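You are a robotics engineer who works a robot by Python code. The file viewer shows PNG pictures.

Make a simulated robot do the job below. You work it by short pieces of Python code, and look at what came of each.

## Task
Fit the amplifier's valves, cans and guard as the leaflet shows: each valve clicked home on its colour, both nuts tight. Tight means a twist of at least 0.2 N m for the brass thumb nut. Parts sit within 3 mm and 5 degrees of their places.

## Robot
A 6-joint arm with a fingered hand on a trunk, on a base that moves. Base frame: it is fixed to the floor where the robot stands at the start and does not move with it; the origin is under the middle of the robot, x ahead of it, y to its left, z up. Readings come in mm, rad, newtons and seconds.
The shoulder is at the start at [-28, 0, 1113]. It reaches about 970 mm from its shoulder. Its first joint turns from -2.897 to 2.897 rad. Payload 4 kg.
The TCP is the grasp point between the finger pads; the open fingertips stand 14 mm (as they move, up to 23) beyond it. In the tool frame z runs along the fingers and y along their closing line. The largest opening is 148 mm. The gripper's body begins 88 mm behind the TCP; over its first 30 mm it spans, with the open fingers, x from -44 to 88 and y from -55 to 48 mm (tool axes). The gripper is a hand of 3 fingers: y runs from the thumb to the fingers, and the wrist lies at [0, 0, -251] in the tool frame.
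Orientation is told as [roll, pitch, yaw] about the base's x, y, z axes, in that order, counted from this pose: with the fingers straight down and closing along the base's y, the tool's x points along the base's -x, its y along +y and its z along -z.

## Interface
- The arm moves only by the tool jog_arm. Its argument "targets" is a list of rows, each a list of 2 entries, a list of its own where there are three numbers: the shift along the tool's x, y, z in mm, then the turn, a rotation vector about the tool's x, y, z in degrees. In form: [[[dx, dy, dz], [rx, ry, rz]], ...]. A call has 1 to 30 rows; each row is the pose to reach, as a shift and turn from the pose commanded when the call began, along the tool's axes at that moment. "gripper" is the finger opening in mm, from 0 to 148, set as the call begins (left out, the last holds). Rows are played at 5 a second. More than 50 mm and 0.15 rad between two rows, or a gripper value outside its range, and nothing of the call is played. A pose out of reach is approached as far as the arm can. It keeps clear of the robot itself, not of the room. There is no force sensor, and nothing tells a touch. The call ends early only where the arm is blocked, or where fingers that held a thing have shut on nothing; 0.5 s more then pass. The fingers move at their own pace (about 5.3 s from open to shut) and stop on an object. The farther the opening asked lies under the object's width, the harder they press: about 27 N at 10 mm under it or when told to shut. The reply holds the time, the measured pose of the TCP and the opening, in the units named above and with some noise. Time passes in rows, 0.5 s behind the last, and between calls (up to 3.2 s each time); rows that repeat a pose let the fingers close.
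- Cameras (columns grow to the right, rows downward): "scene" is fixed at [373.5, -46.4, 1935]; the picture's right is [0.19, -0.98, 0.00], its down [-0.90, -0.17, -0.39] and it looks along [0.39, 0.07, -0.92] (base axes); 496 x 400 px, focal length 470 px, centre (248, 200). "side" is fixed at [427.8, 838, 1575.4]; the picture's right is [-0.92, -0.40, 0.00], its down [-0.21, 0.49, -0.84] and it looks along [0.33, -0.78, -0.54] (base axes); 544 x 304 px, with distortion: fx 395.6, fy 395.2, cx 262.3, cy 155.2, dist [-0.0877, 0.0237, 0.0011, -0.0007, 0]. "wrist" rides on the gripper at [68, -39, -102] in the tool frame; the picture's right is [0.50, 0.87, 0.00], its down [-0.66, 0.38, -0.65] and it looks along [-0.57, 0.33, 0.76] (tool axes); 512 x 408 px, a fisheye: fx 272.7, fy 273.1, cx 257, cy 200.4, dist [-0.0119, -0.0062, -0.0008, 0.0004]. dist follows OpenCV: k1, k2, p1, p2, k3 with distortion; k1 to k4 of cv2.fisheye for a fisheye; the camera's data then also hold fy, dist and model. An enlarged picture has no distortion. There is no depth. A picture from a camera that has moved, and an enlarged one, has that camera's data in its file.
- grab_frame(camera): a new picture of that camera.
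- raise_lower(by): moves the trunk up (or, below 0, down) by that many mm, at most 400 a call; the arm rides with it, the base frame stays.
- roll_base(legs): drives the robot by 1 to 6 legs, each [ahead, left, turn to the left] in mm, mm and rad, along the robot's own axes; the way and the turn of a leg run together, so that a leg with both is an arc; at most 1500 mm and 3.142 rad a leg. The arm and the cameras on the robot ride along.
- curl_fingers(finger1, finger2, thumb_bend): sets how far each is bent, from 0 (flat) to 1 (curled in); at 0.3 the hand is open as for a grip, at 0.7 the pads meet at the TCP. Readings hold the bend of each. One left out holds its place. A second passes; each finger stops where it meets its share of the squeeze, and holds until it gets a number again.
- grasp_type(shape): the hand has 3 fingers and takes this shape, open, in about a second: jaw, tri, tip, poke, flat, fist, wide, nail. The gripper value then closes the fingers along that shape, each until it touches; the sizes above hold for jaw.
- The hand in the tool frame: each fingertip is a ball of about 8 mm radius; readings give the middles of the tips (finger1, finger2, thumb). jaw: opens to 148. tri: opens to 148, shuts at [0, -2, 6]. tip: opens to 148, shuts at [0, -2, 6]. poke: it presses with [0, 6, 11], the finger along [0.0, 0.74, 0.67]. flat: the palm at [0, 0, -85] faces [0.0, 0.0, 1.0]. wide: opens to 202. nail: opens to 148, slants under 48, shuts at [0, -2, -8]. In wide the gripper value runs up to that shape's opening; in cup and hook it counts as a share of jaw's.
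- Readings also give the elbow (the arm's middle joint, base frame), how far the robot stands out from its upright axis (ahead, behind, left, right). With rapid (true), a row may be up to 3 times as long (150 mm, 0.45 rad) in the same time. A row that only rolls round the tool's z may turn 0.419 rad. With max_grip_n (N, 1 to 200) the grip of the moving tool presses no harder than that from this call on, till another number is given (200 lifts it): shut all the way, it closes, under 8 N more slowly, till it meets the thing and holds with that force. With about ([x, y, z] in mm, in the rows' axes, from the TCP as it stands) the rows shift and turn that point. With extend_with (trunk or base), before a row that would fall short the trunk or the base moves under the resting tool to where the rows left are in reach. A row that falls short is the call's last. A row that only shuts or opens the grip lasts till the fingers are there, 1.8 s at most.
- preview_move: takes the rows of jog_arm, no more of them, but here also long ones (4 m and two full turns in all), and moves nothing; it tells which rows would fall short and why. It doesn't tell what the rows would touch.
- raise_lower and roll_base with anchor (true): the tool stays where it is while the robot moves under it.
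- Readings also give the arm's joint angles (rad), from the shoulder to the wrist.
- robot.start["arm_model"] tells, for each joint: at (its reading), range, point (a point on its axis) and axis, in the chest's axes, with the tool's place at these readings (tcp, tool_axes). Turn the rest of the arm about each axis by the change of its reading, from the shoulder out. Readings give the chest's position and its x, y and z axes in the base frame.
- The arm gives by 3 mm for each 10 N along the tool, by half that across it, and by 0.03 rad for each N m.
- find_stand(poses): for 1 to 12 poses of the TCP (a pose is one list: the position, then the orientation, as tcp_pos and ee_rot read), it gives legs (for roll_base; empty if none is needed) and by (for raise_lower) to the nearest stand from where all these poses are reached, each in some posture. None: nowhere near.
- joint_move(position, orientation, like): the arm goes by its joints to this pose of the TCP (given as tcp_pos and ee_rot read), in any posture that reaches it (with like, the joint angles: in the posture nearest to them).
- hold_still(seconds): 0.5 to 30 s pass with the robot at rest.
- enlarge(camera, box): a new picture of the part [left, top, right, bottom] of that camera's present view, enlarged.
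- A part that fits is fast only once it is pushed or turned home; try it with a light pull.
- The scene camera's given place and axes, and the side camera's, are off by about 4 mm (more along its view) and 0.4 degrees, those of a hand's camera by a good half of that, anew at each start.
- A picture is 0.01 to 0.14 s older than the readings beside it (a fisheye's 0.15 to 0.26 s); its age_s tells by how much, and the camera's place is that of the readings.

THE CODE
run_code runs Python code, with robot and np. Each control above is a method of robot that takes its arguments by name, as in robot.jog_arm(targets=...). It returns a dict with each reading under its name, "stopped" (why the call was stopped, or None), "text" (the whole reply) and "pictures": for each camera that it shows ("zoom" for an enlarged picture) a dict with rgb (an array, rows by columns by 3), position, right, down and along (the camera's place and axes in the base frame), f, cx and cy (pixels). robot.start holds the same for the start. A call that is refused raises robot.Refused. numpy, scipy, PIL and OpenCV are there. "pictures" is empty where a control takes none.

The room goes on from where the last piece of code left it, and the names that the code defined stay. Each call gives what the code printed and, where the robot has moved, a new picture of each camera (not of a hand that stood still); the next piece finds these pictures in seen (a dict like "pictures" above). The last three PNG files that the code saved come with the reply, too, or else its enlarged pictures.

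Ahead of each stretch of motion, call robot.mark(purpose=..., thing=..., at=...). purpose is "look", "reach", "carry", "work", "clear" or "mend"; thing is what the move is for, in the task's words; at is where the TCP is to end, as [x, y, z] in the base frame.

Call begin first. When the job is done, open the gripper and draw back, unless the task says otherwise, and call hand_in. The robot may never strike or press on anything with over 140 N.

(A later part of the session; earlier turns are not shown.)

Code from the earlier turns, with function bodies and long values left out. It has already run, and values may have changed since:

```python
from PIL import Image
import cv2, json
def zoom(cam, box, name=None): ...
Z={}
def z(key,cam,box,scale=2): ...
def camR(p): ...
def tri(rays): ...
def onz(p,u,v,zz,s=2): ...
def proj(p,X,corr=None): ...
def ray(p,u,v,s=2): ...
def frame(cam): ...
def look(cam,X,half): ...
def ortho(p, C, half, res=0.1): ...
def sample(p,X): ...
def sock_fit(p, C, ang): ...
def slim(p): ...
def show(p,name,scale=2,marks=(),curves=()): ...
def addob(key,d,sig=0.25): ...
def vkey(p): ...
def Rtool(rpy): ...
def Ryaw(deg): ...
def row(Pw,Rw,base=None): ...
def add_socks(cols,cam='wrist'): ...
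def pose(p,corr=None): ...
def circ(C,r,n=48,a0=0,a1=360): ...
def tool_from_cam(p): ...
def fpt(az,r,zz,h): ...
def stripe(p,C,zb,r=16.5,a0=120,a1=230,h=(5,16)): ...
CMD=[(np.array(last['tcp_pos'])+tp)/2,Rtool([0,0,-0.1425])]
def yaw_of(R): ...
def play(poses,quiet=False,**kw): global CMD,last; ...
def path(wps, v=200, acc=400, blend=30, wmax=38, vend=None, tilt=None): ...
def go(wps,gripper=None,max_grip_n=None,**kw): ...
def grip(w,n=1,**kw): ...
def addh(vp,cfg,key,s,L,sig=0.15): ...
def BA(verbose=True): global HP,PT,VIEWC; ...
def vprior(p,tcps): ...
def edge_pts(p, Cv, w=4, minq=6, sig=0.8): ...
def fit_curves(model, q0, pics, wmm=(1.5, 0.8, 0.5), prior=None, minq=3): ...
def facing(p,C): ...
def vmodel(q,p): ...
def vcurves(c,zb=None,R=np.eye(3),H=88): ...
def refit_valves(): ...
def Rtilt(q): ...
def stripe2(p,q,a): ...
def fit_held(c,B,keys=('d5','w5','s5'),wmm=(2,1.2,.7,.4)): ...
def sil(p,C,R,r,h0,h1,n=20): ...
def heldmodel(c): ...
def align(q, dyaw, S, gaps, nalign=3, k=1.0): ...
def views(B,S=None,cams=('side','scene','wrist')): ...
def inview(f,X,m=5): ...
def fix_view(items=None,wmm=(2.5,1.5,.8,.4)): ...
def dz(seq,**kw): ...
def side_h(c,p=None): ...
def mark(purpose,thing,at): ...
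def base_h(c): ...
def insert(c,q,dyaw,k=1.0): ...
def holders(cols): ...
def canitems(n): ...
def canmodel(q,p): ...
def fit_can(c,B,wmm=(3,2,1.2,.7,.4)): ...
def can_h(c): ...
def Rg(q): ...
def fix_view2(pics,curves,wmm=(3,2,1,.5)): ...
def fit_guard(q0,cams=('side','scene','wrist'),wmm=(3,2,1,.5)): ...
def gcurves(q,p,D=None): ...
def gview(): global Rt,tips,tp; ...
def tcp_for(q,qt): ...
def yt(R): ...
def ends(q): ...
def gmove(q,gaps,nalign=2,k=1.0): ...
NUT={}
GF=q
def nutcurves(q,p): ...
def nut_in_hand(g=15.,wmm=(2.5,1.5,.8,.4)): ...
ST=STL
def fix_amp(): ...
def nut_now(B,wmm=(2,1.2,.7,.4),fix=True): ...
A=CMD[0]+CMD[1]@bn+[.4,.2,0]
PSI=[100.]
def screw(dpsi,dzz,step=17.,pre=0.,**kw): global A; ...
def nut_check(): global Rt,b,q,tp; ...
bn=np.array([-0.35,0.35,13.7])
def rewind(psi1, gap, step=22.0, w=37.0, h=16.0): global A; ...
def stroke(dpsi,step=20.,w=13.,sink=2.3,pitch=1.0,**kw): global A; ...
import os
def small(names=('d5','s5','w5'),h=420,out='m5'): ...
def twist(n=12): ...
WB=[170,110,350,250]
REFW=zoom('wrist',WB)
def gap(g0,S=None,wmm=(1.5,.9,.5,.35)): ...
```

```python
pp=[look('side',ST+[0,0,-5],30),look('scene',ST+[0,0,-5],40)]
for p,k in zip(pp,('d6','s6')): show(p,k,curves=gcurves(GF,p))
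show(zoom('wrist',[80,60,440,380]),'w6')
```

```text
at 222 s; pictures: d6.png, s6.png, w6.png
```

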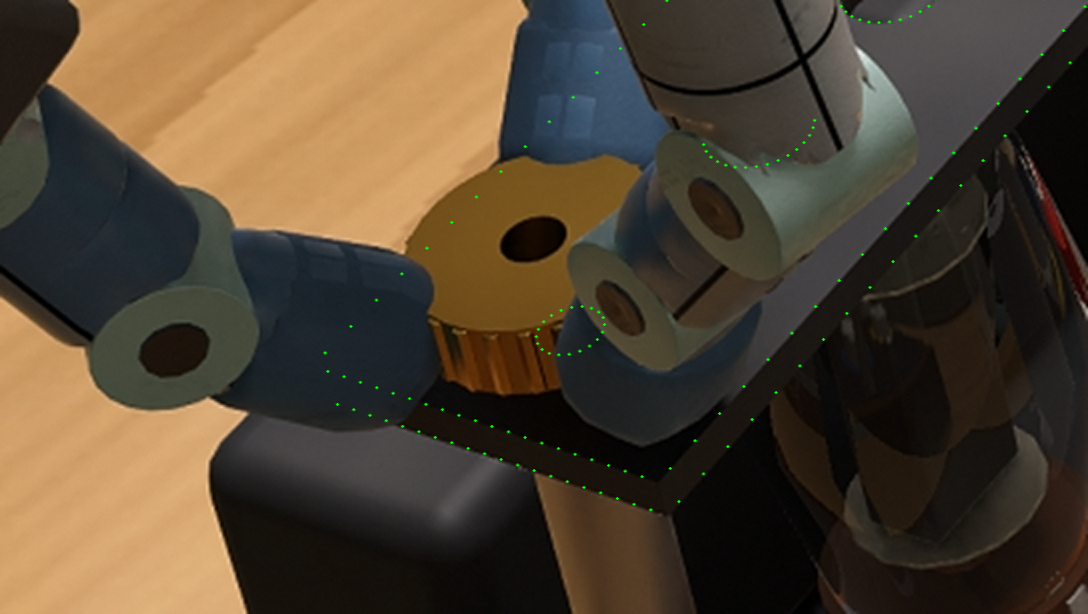

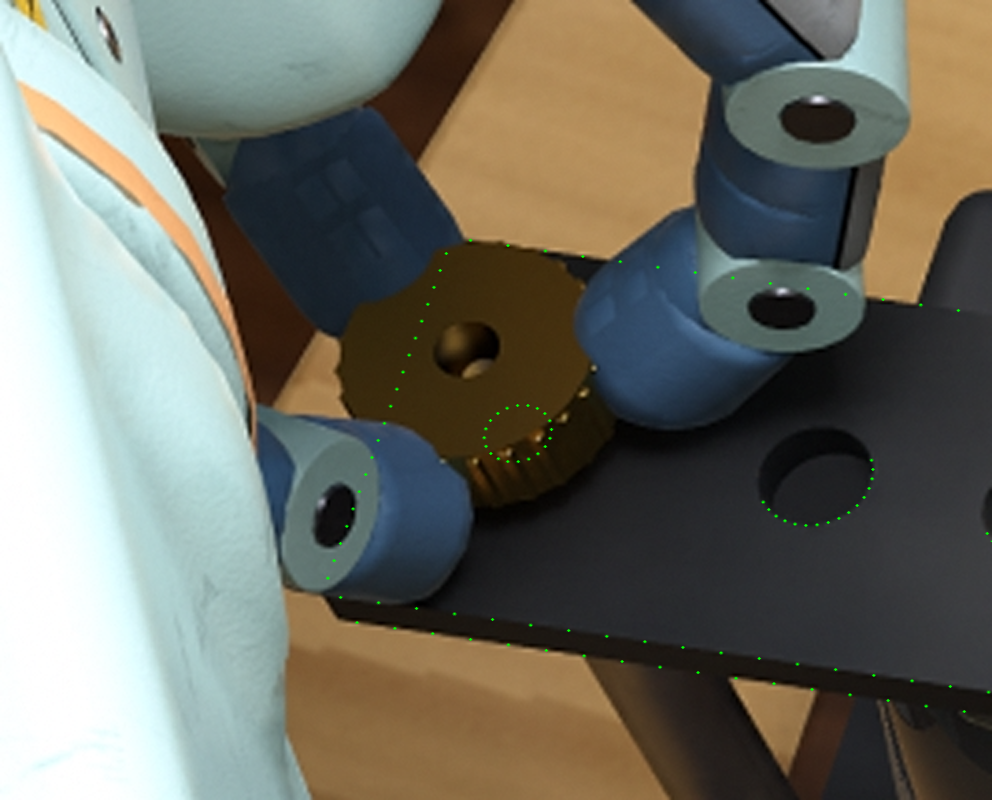

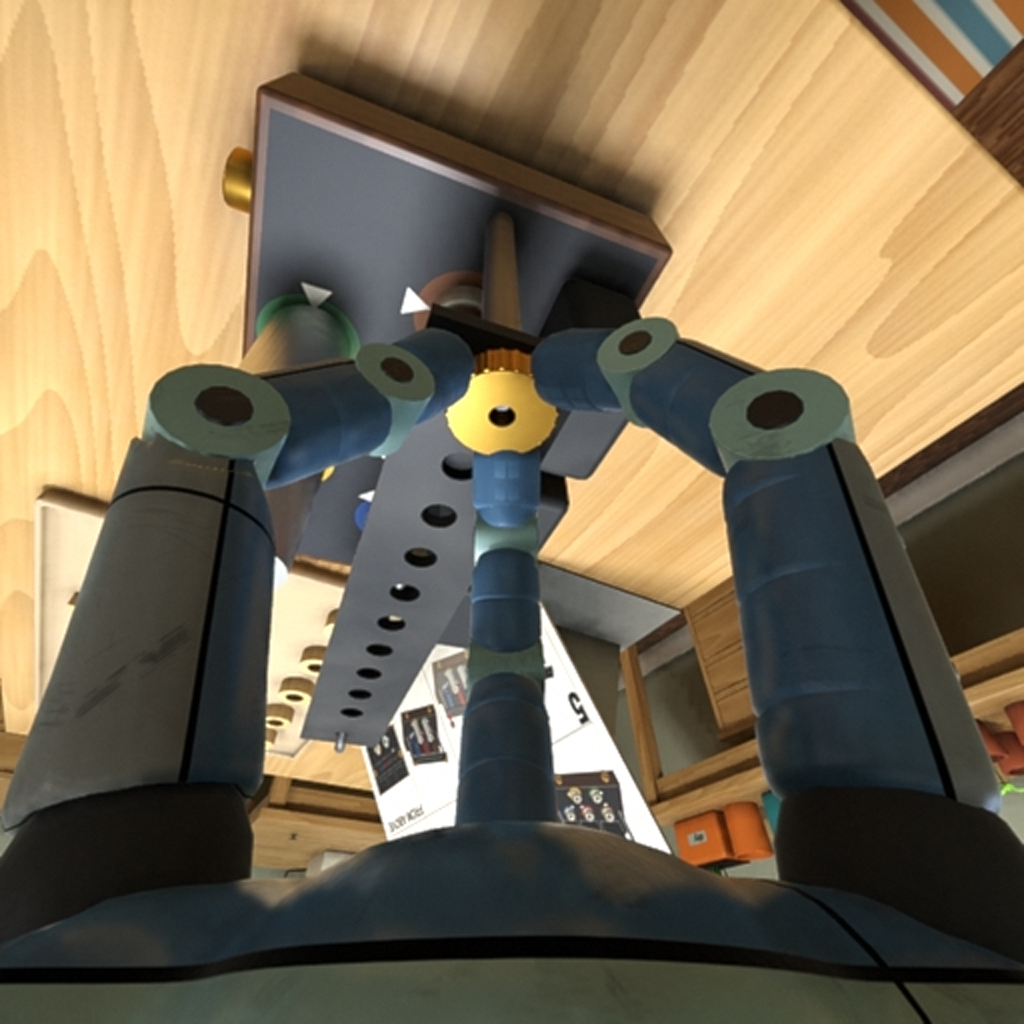

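```python
def small(names=('d5','s5','w5'),h=420,out='m5'):
    ims=[];h=min(h,460)
    for n in names:
        if os.path.exists(n+'.png'):
            im=np.array(Image.open(n+'.png'));ims.append(cv2.resize(im,(int(im.shape[1]*h/im.shape[0]),h),interpolation=cv2.INTER_AREA));os.remove(n+'.png')
    Image.fromarray(np.hstack(ims)).save(out+'.png')
W100=zoom('wrist',WB)
r=screw(-40.,0.3,step=12.,gripper=11.)
g=gap(-8.55)
```

```text
t 223.8 cmd [ 883.03  448.19 1032.88] -140.0 err [1.37 1.31 1.32] mrad [-1.29  1.53  1.46] w 23.7 tips r [17.22 17.86 17.4 ] z [4.3 5.1 4.4] q [-0.684, 0.761, 0.0, 0.922, -0.093, 1.349, 1.426] []
psi -140.0 aim gap -8.2 tips sideways [-0.59 -1.26 -0.3 ]
nut foot - stud top [-0.09  0.09 -8.58] tilt [-6.94  0.71] 0.15 166
at 224 s; pictures: scene, wrist, side, m5.png
```

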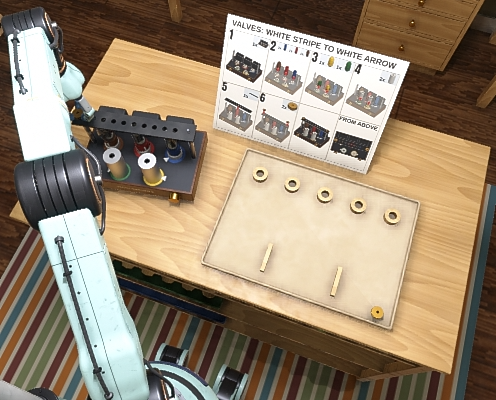

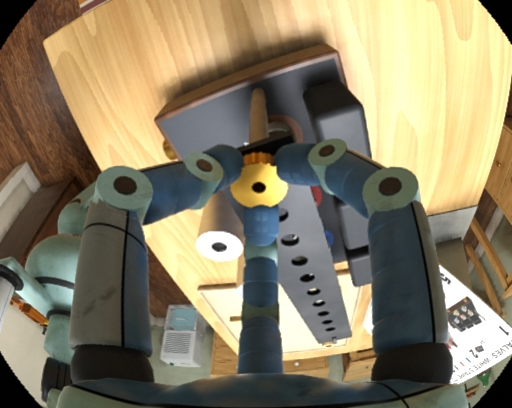

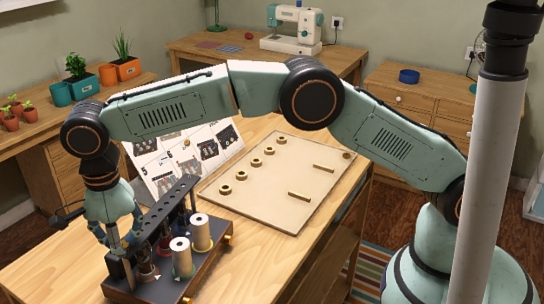

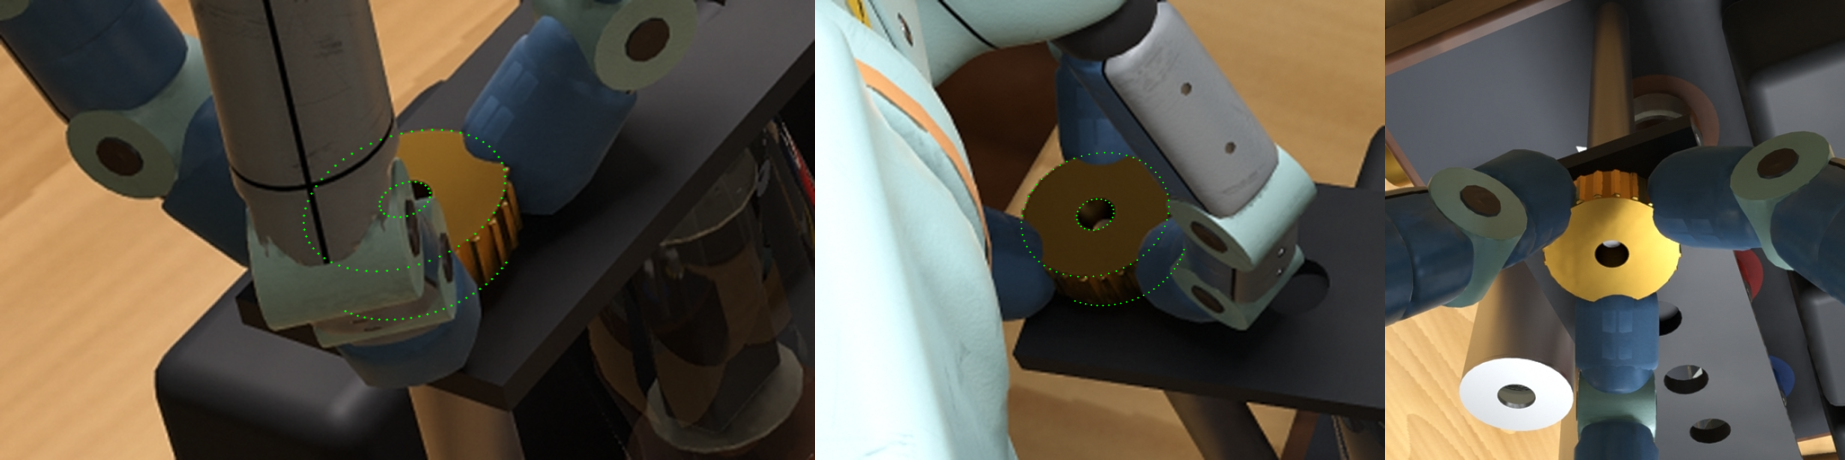

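```python
W140=zoom('wrist',WB)
def cmp(ps,name='c6'):
    ims=[cv2.resize(p['rgb'][130:400,120:400],None,fx=2.3,fy=2.3,interpolation=cv2.INTER_CUBIC) for p in ps]
    ims=[(255*(im/255.)**.7).astype(np.uint8) for im in ims]
    for im in ims: im[:,int((255-120)*2.3)]=(0,255,0)
    Image.fromarray(np.hstack(ims)).save(name+'.png')
cmp([REFW,W100,W140])
print([p.get('age_s') for p in (REFW,W100,W140)])
```

```text
[0.198, 0.192, 0.191]
at 224 s; pictures: c6.png
```

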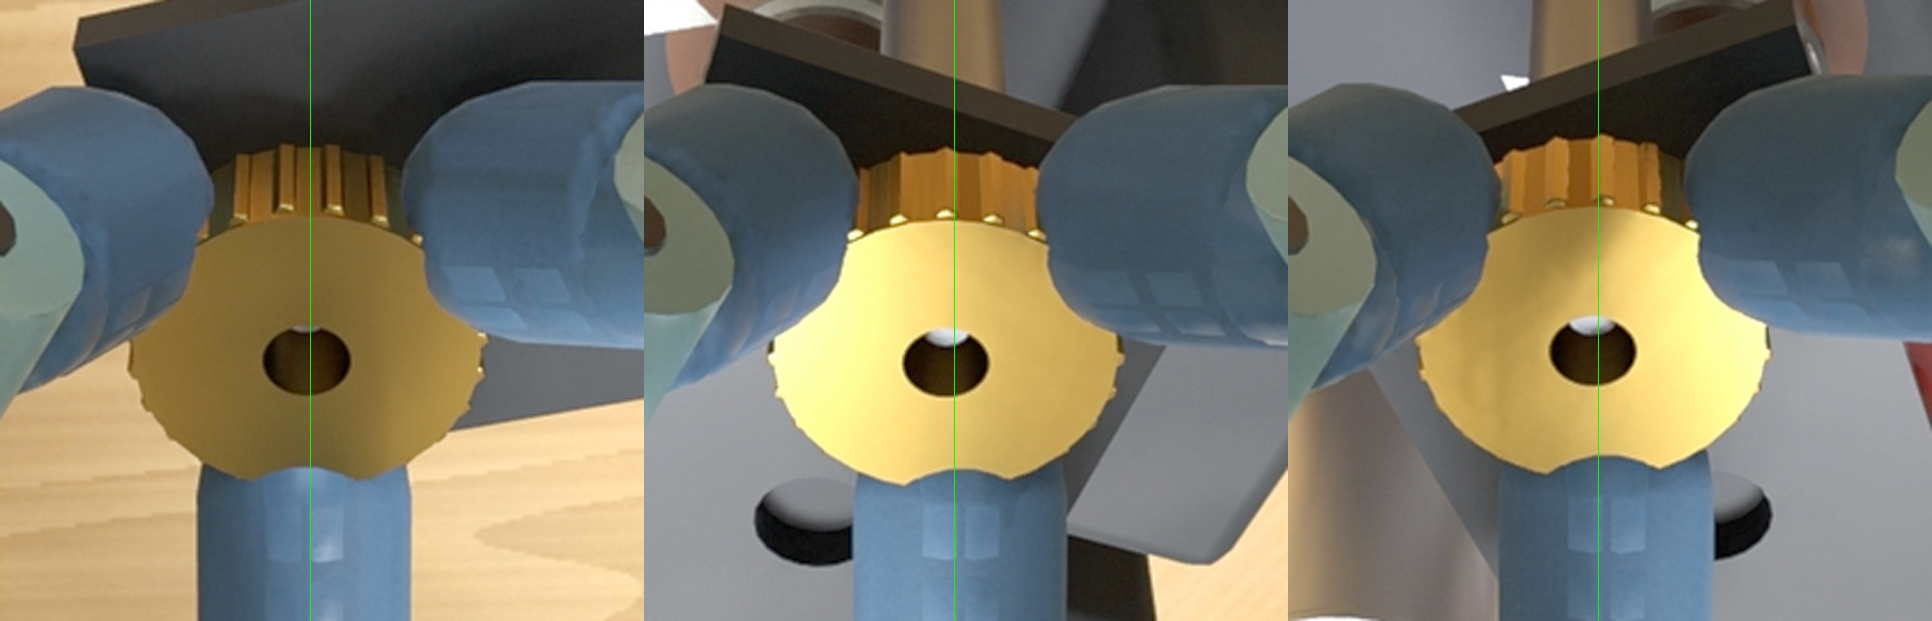

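```python
D100,S100=Z['d6'],Z['s6']
D140,S140=look('side',ST+[0,0,-5],30),look('scene',ST+[0,0,-5],40)
def unroll(p,S,g,r=13.3,z0=4,z1=15):
    a=np.radians(np.arange(0,360,.25));zz=np.arange(z1,z0,-.1)
    X=np.stack(np.broadcast_arrays(S[0]+r*np.cos(a)[None],S[1]+r*np.sin(a)[None],(S[2]+g+zz)[:,None]),-1)
    uv=proj(p,X.reshape(-1,3)).reshape(len(zz),len(a),2).astype(np.float32)-.5
    return cv2.remap(p['rgb'],uv[...,0],uv[...,1],cv2.INTER_CUBIC)
def stackun(ps,S,g,name='u6'):
    ims=[(255*(unroll(p,S,g)/255.)**.55).astype(np.uint8) for p in ps]
    for im in ims: im[-6:,::60]=(0,255,0)
    Image.fromarray(np.vstack(ims)).save(name+'.png')
stackun([D100,D140,S100,S140],ST,-8.5)
```

```text
at 224 s; pictures: u6.png
```

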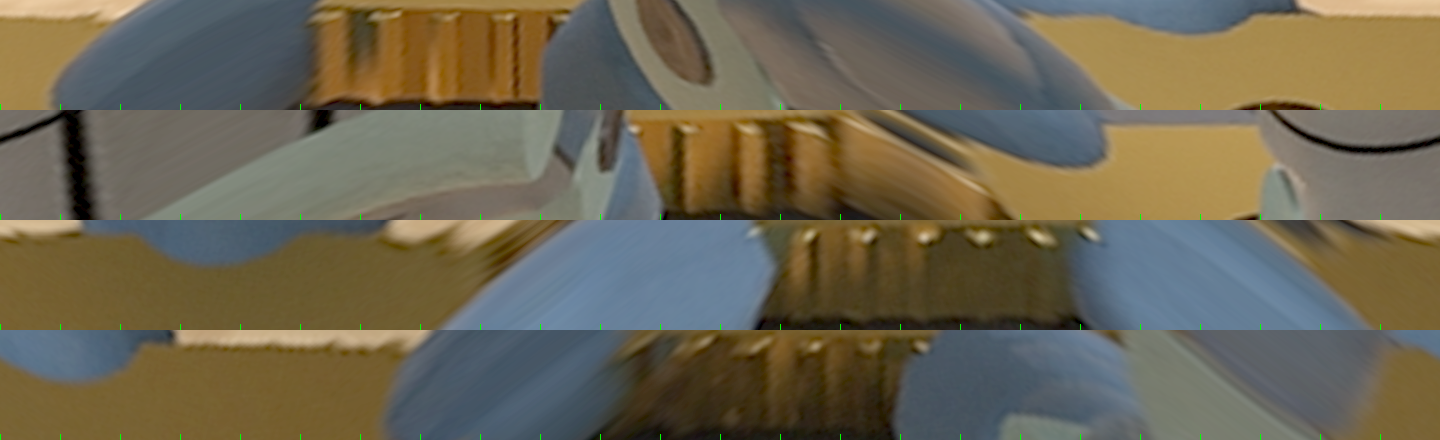

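```python
def turn(steps,**kw):
    s=np.cumsum(steps)
    r=play([(A-Ryaw(PSI[0]+a)@bn,Ryaw(PSI[0]+a)) for a in s],**kw);PSI[0]+=s[-1]
    ft=np.array(r['fingertips']);az=np.radians([30,150,-90]);print('psi',PSI[0],'tips sideways',-ft[:,0]*np.sin(az)+ft[:,1]*np.cos(az),'bend',r['bend']);return r
fix_amp()
r=turn(-np.array([2,4,5,5,3.5,2,1.]),gripper=0.)
tp1,Rt1=fix_amp()
W162=zoom('wrist',WB);D162,S162=look('side',ST+[0,0,-5],30),look('scene',ST+[0,0,-5],40)
g=gap(-8.55)
cmp([W100,W140,W162]);stackun([D100,D140,D162,S100,S140,S162],ST,-8.5)
```

```text
view corr [ 0.42 -1.1   1.19 -3.71  0.73 -5.86] res 0.07 834 hand-cmd [1.2  0.73 0.35] [-2.24  5.4   6.29]
t 225.4 cmd [ 883.21  448.13 1032.88] -162.5 err [0.69 0.97 0.92] mrad [ 2.51 -1.29  9.16] w 23.6 tips r [17.4  16.84 17.4 ] z [3.7 4.3 4.4] q [-0.682, 0.752, 0.0, 0.937, -0.093, 1.337, 1.812] []
psi -162.5 tips sideways [-3.18 -1.64 -0.3 ] bend [0.66, 0.66, 0.64]
view corr [ -0.39  -1.18   0.07  -1.56  12.46 -14.03] res 0.05 413 hand-cmd [0.54 0.23 0.01] [ 0.04 -1.67 28.06]
nut foot - stud top [ 0.38 -0.37 -9.22] tilt [0.9  1.03] 0.07 147
at 225 s; pictures: scene, wrist, side, m5.png, c6.png, u6.png
```

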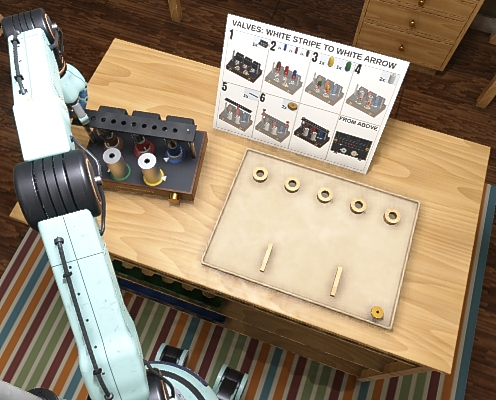

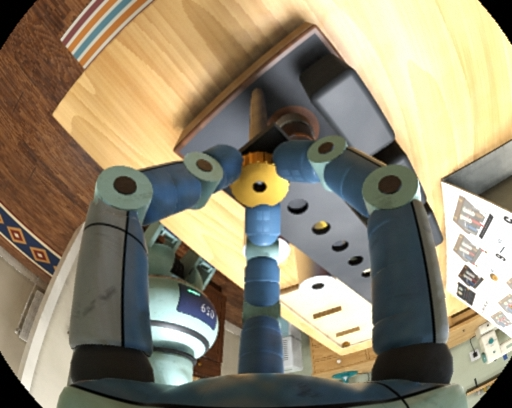

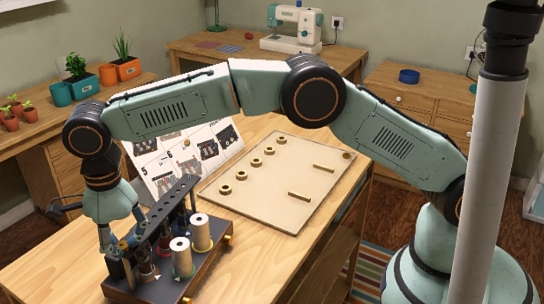

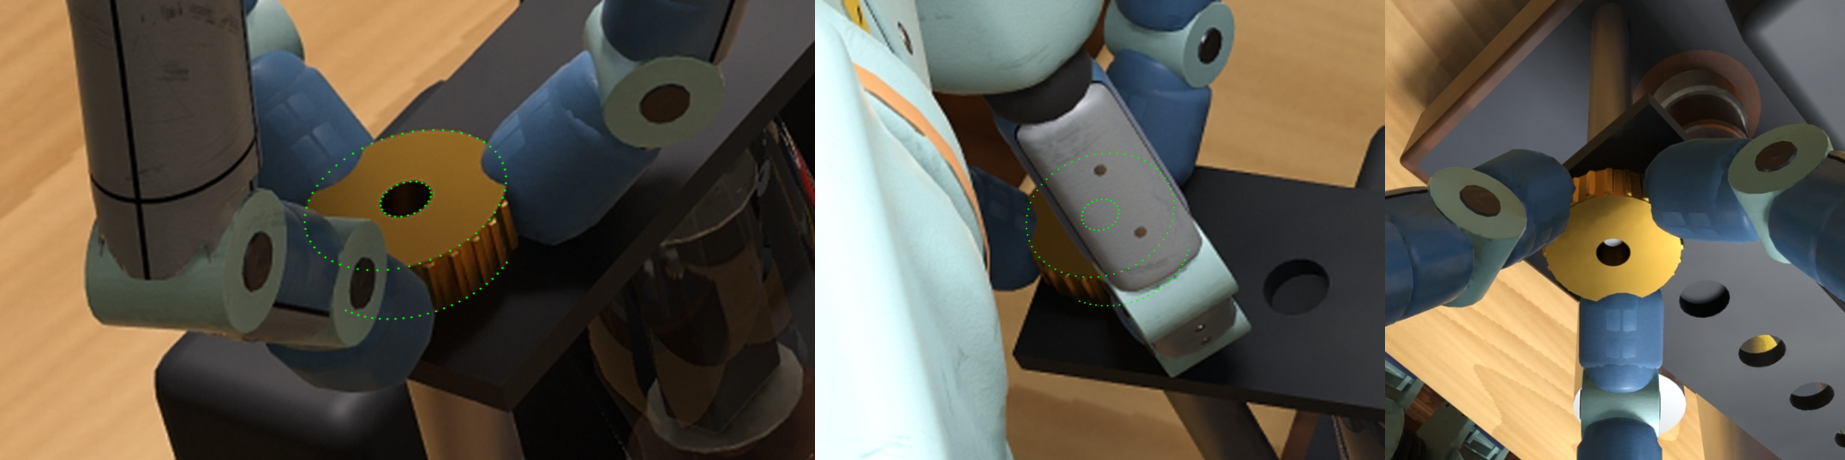

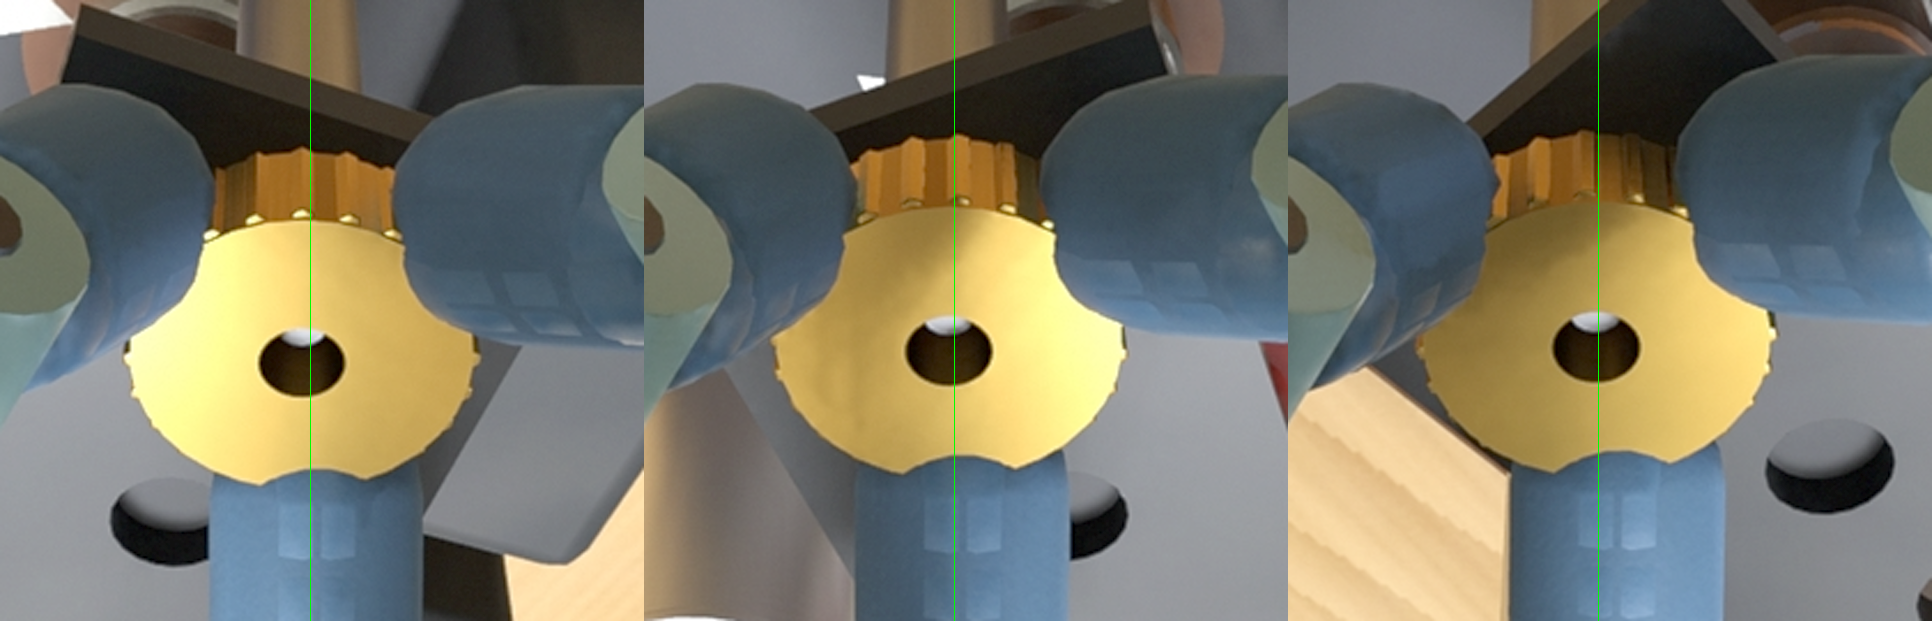

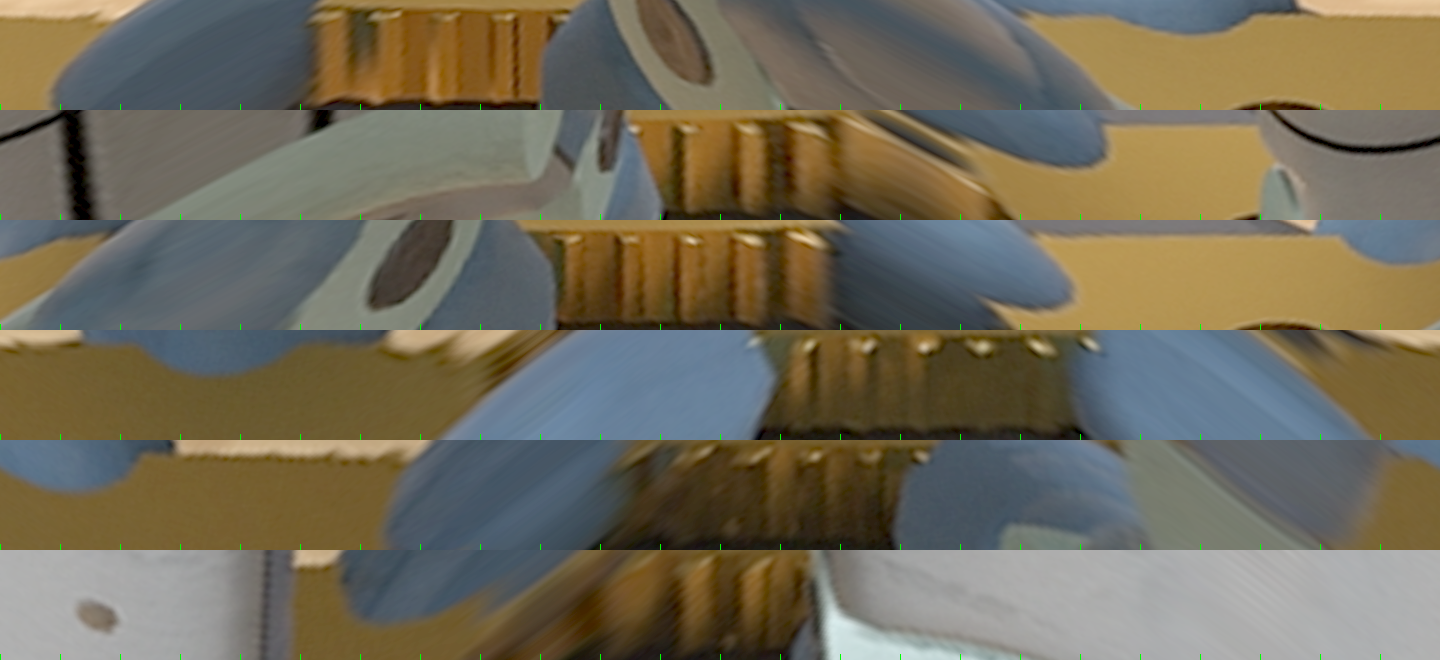

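```python
r=turn(-np.array([1.5,2.5,2,1.]))
tp2,Rt2=fix_amp()
W170=zoom('wrist',WB);D170,S170=look('side',ST+[0,0,-5],30),look('scene',ST+[0,0,-5],40)
cmp([W140,W162,W170]);stackun([D100,D140,D162,D170,S162,S170],ST,-8.5)
```

```text
t 226.4 cmd [ 883.27  448.1  1032.88] -169.5 err [0.73 0.9  1.12] mrad [ 2.76  1.55 11.33] w 23.6 tips r [16.81 16.84 17.4 ] z [3.6 4.3 4.4] q [-0.681, 0.756, 0.0, 0.93, -0.089, 1.344, 1.929] []
psi -169.5 tips sideways [-2.12 -1.64 -0.3 ] bend [0.66, 0.66, 0.64]
view corr [ 0.04 -1.18  1.25 -2.25  5.9  -4.63] res 0.08 359 hand-cmd [0.58 0.25 0.16] [ 1.57  3.76 19.21]
at 226 s; pictures: scene, wrist, side, c6.png, u6.png
```

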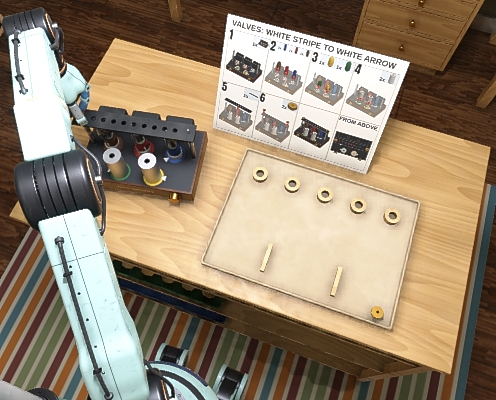

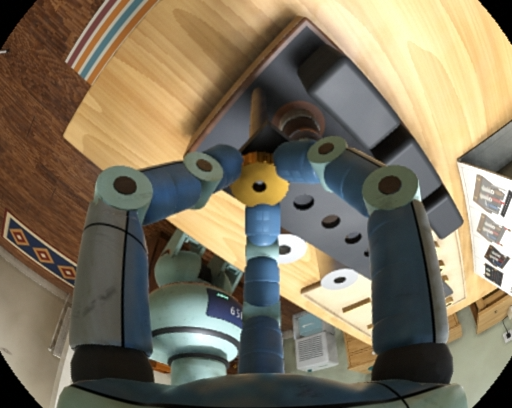

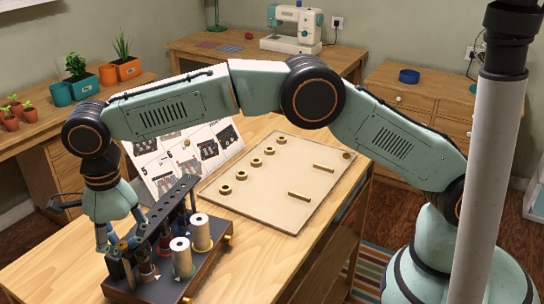

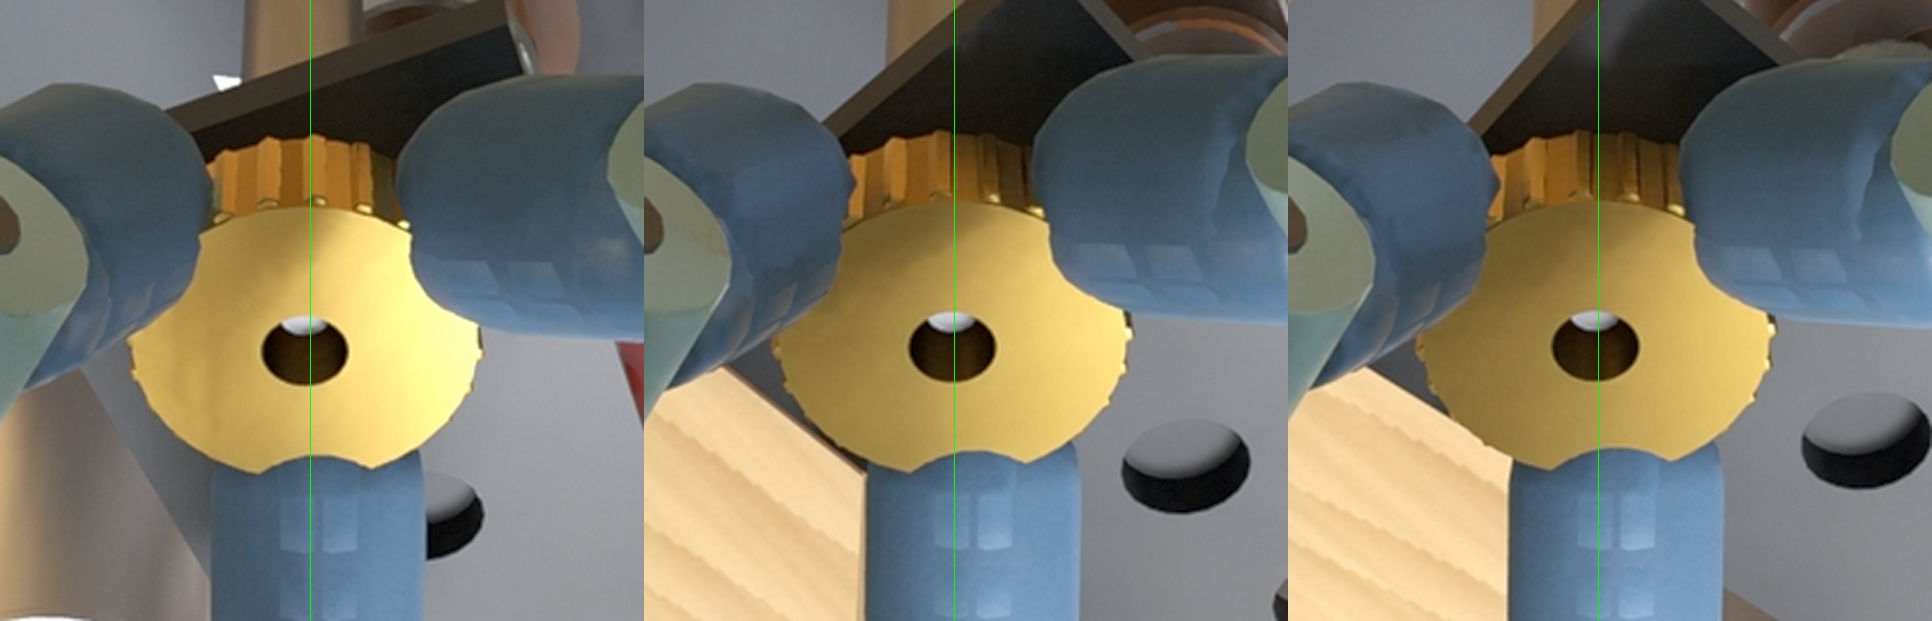

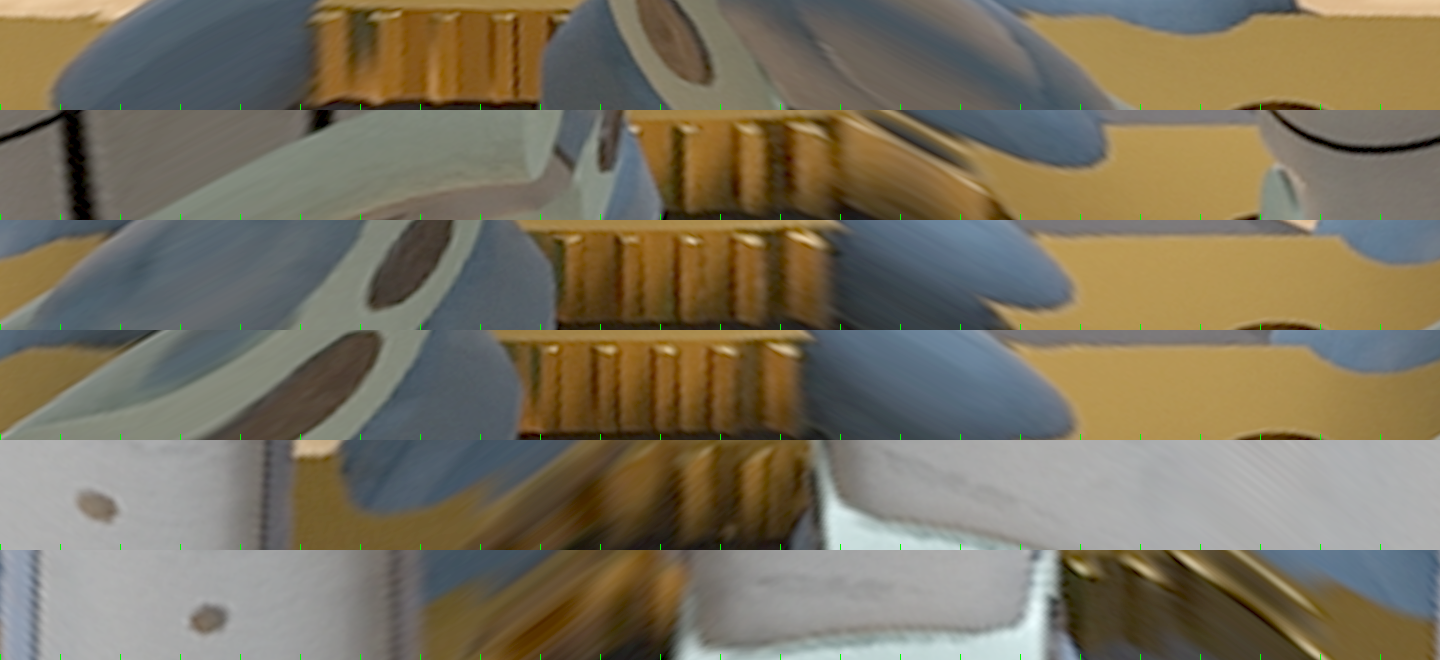

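```python
r=turn(-np.array([3,6,7,6,4,2.5,1.5]))
tp3,Rt3=fix_amp()
W200=zoom('wrist',WB);D200,S200=look('side',ST+[0,0,-5],30),look('scene',ST+[0,0,-5],40)
cmp([W140,W170,W200]);stackun([D140,D162,D170,D200,S100,S200],ST,-8.5)
```

```text
t 228.1 cmd [ 883.43  447.91 1032.88] 160.5 err [ 2.77 -0.91 -0.38] mrad [ 0.    0.   13.75] w 23.8 tips r [14.71 18.22 18.2 ] z [4.3 4.6 5.2] q [-0.681, 0.759, 0.0, 0.925, -0.094, 1.346, 2.454] []
psi -199.5 tips sideways [-3.1  -2.14  0.1 ] bend [0.67, 0.65, 0.64]
view corr [ -5.58   1.53   7.8   17.1   40.18 -10.07] res 0.15 443 hand-cmd [-2.39 -1.18 -5.79] [-19.04 -22.03  46.24]
at 228 s; pictures: scene, wrist, side, c6.png, u6.png
```

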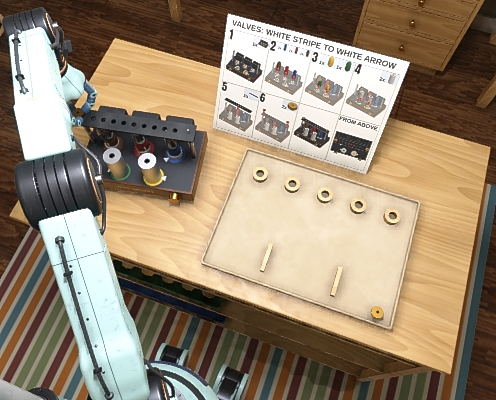

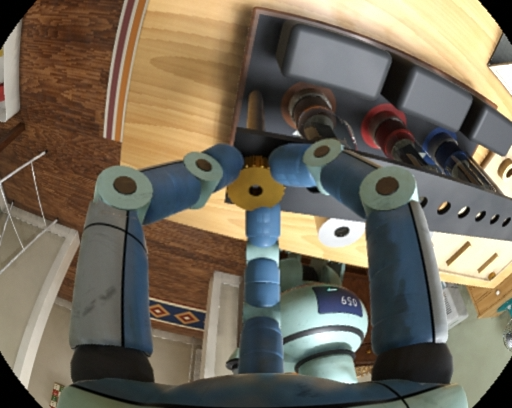

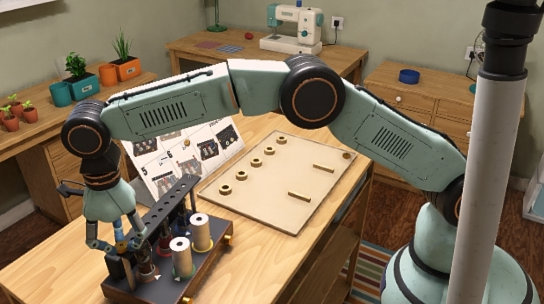

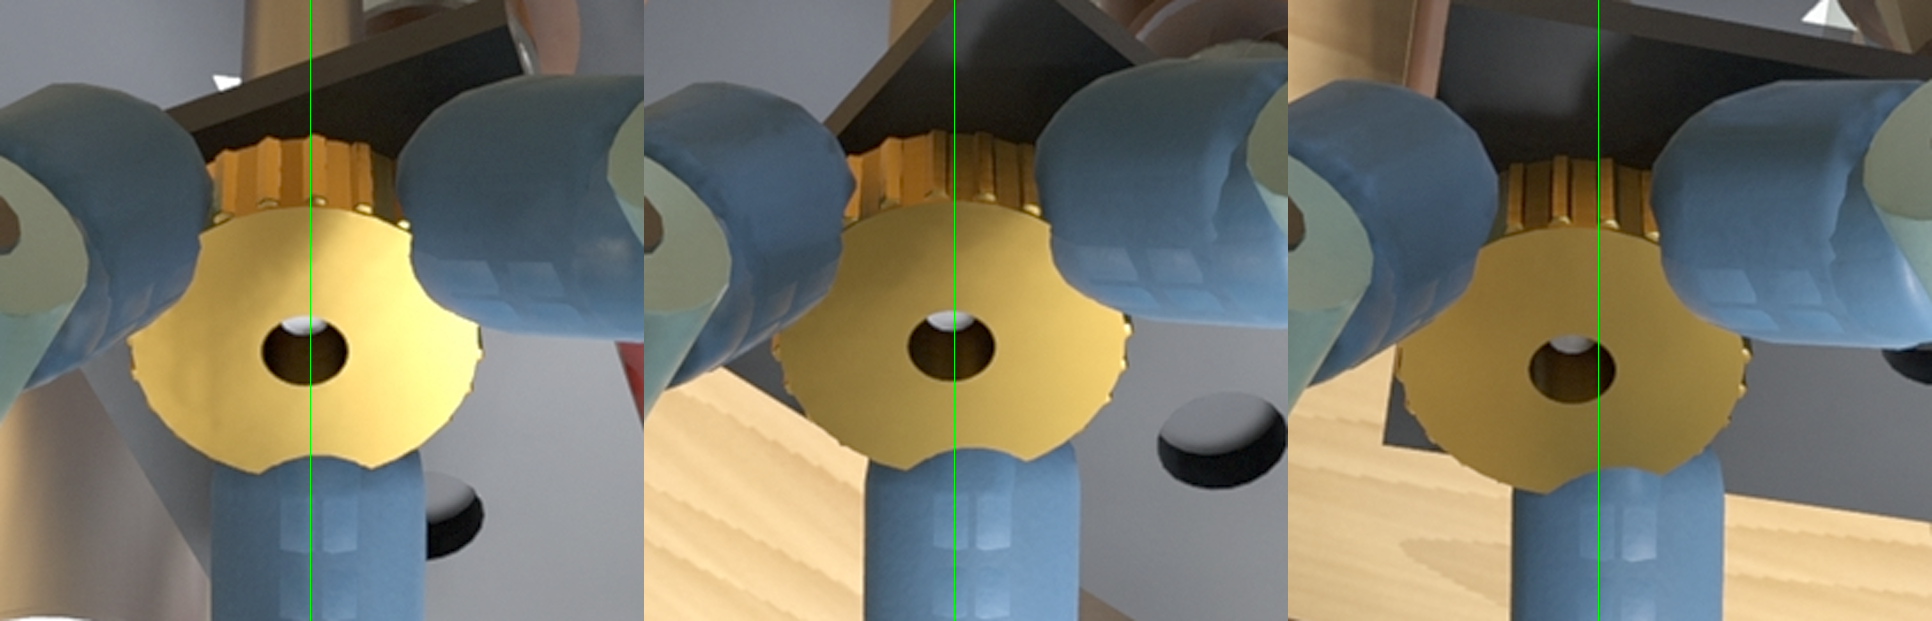

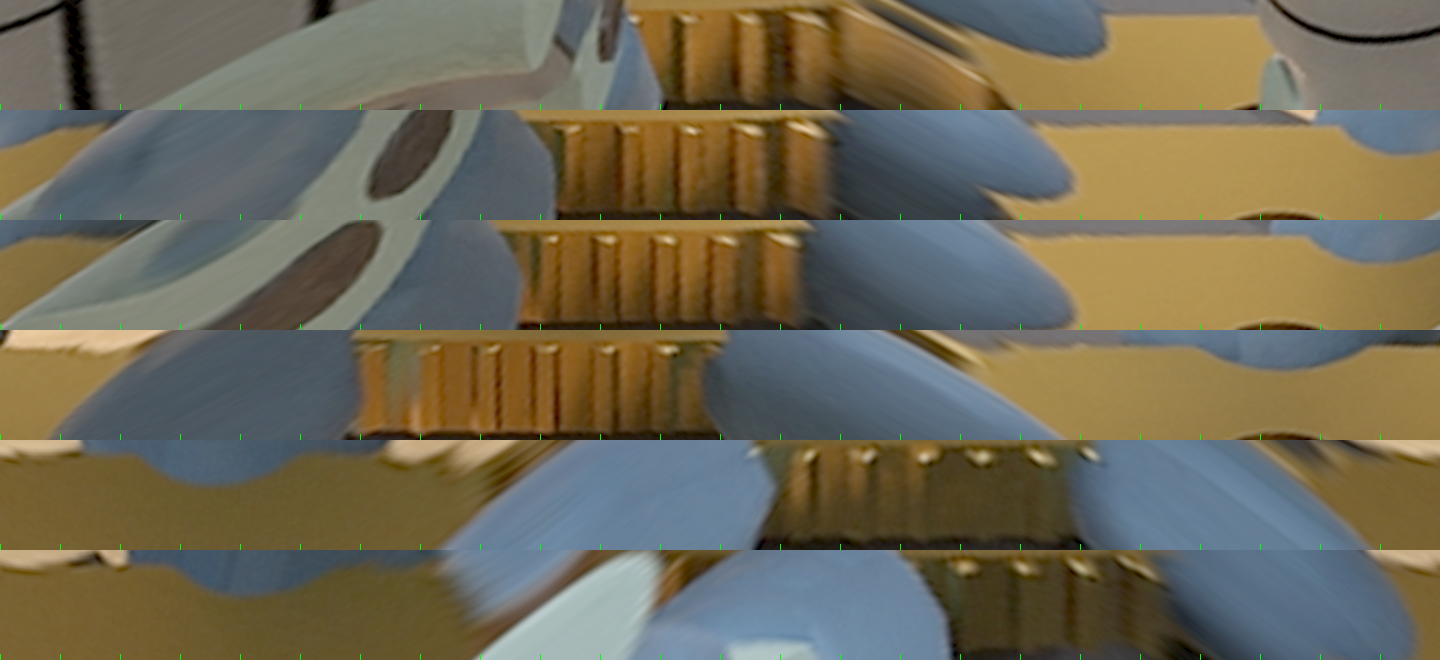

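```python
mark('clear','first thumb nut',CMD[0]+[0,0,32])
r=dz([0,0,0,.7,1.5,2.5,7,16,26,32],gripper=36.)
fix_amp()
g=gap(-8.6)
DF,SF=look('side',ST+[0,0,-5],30),look('scene',ST+[0,0,-5],40)
stackun([D170,D200,DF,S200,SF],ST,-8.5)
```

```text
t 231.0 cmd [ 883.43  447.91 1064.88] 160.5 err [1.47 0.69 1.02] mrad [-0.33 -0.94  1.75] w 35.0 tips r [25.54 25.76 26.  ] z [6.2 6.6 6.1] q [-0.688, 0.747, 0.0, 0.857, -0.093, 1.428, 2.463] []
view corr [-1.48 -0.27  5.93 14.21  5.48  0.58] res 0.07 367 hand-cmd [-1.81  0.71 -3.96] [ -1.91 -13.81   4.33]
nut foot - stud top [-0.04  0.07 -8.47] tilt [1.14 0.8 ] 0.06 211
at 231 s; pictures: scene, wrist, side, m5.png, u6.png
```

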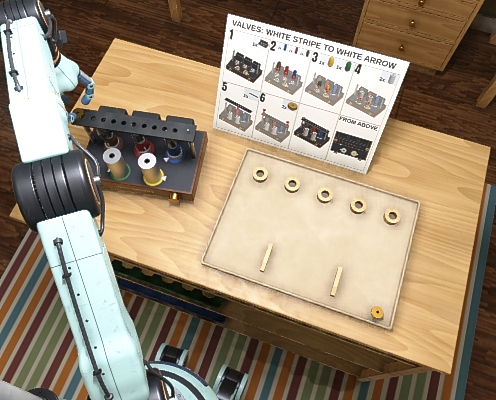

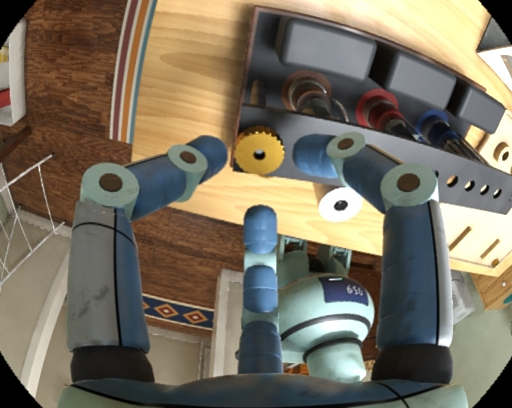

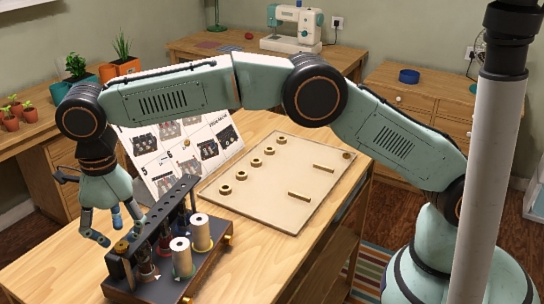

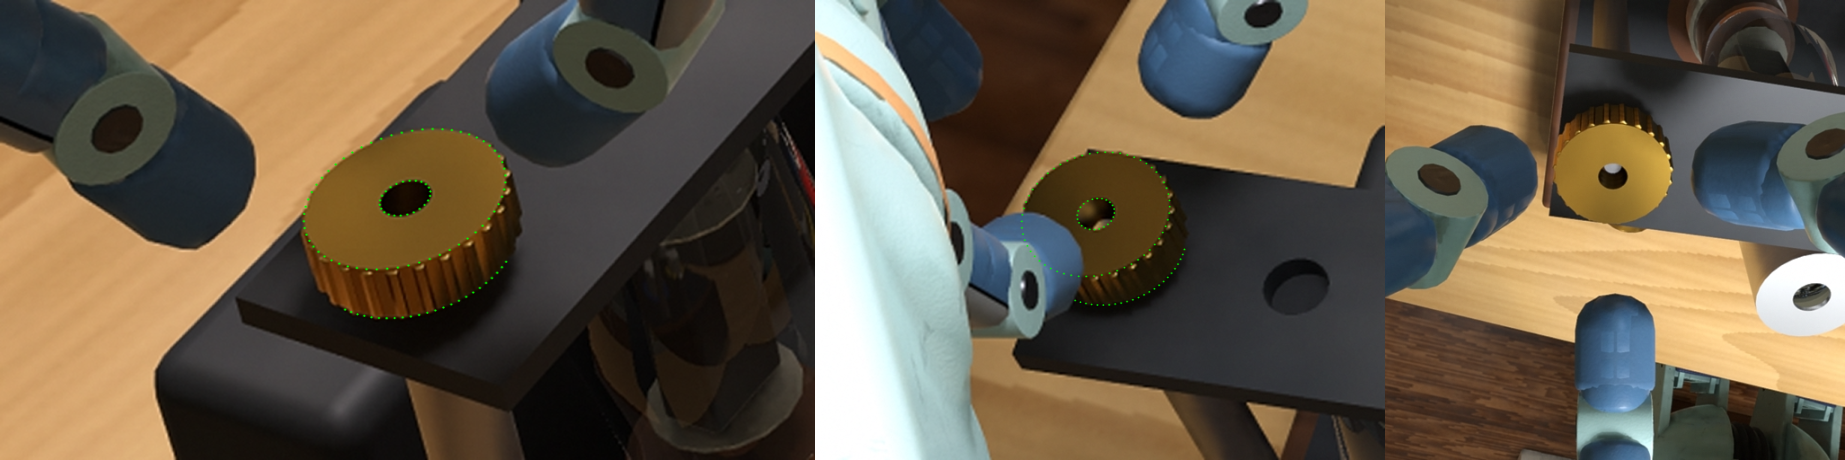

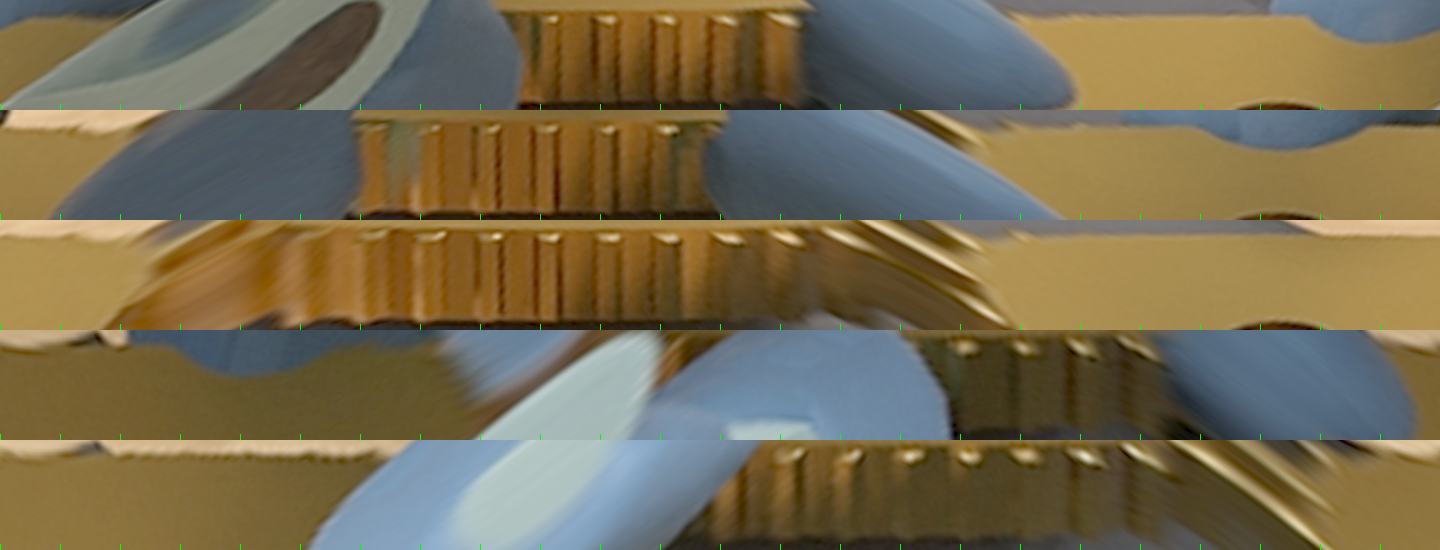

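```python
N=np.array(NUT['nut2'][:3],float)-[0,0,14];print(N)
OFF=np.array([0,.5,2.6])
T=N+[0,0,16]-OFF
mark('reach','second thumb nut',T)
r=go([([850,360,1078],-181.),([740,60,1055],-119.),(T+[0,0,75],-39.),(T+[0,0,21],-39.)],v=220,blend=[60,150,45],vend=250,tilt=[0,0,0])
p=look('wrist',N+[0,0,8],30)
tp,Rt=fix_view2([p],lambda p:nutcurves(np.r_[N,0,0],p));print('hand - nut foot',tp-N)
show(p,'w5',curves=nutcurves(np.r_[N,0,0],p))
```

```text
[ 603.66 -297.3   858.74]
t 236.7 cmd [ 603.66 -297.8   893.14] -39.0 err [2.04 0.8  1.06] mrad [ 0.19  5.   -0.32] w 35.0 tips r [25.54 25.76 26.  ] z [6.2 6.6 6.1] q [0.836, 0.572, 0.0, 1.763, 0.161, 0.719, -1.984] []
view corr [-0.2  -0.77 -0.89  0.14 -0.04 -0.  ] res 0.09 114 hand-cmd [0.15 0.52 1.71] [ 1.2   2.87 -0.6 ]
hand - nut foot [ 0.15  0.02 36.11]
at 237 s; pictures: scene, wrist, side, w5.png
```

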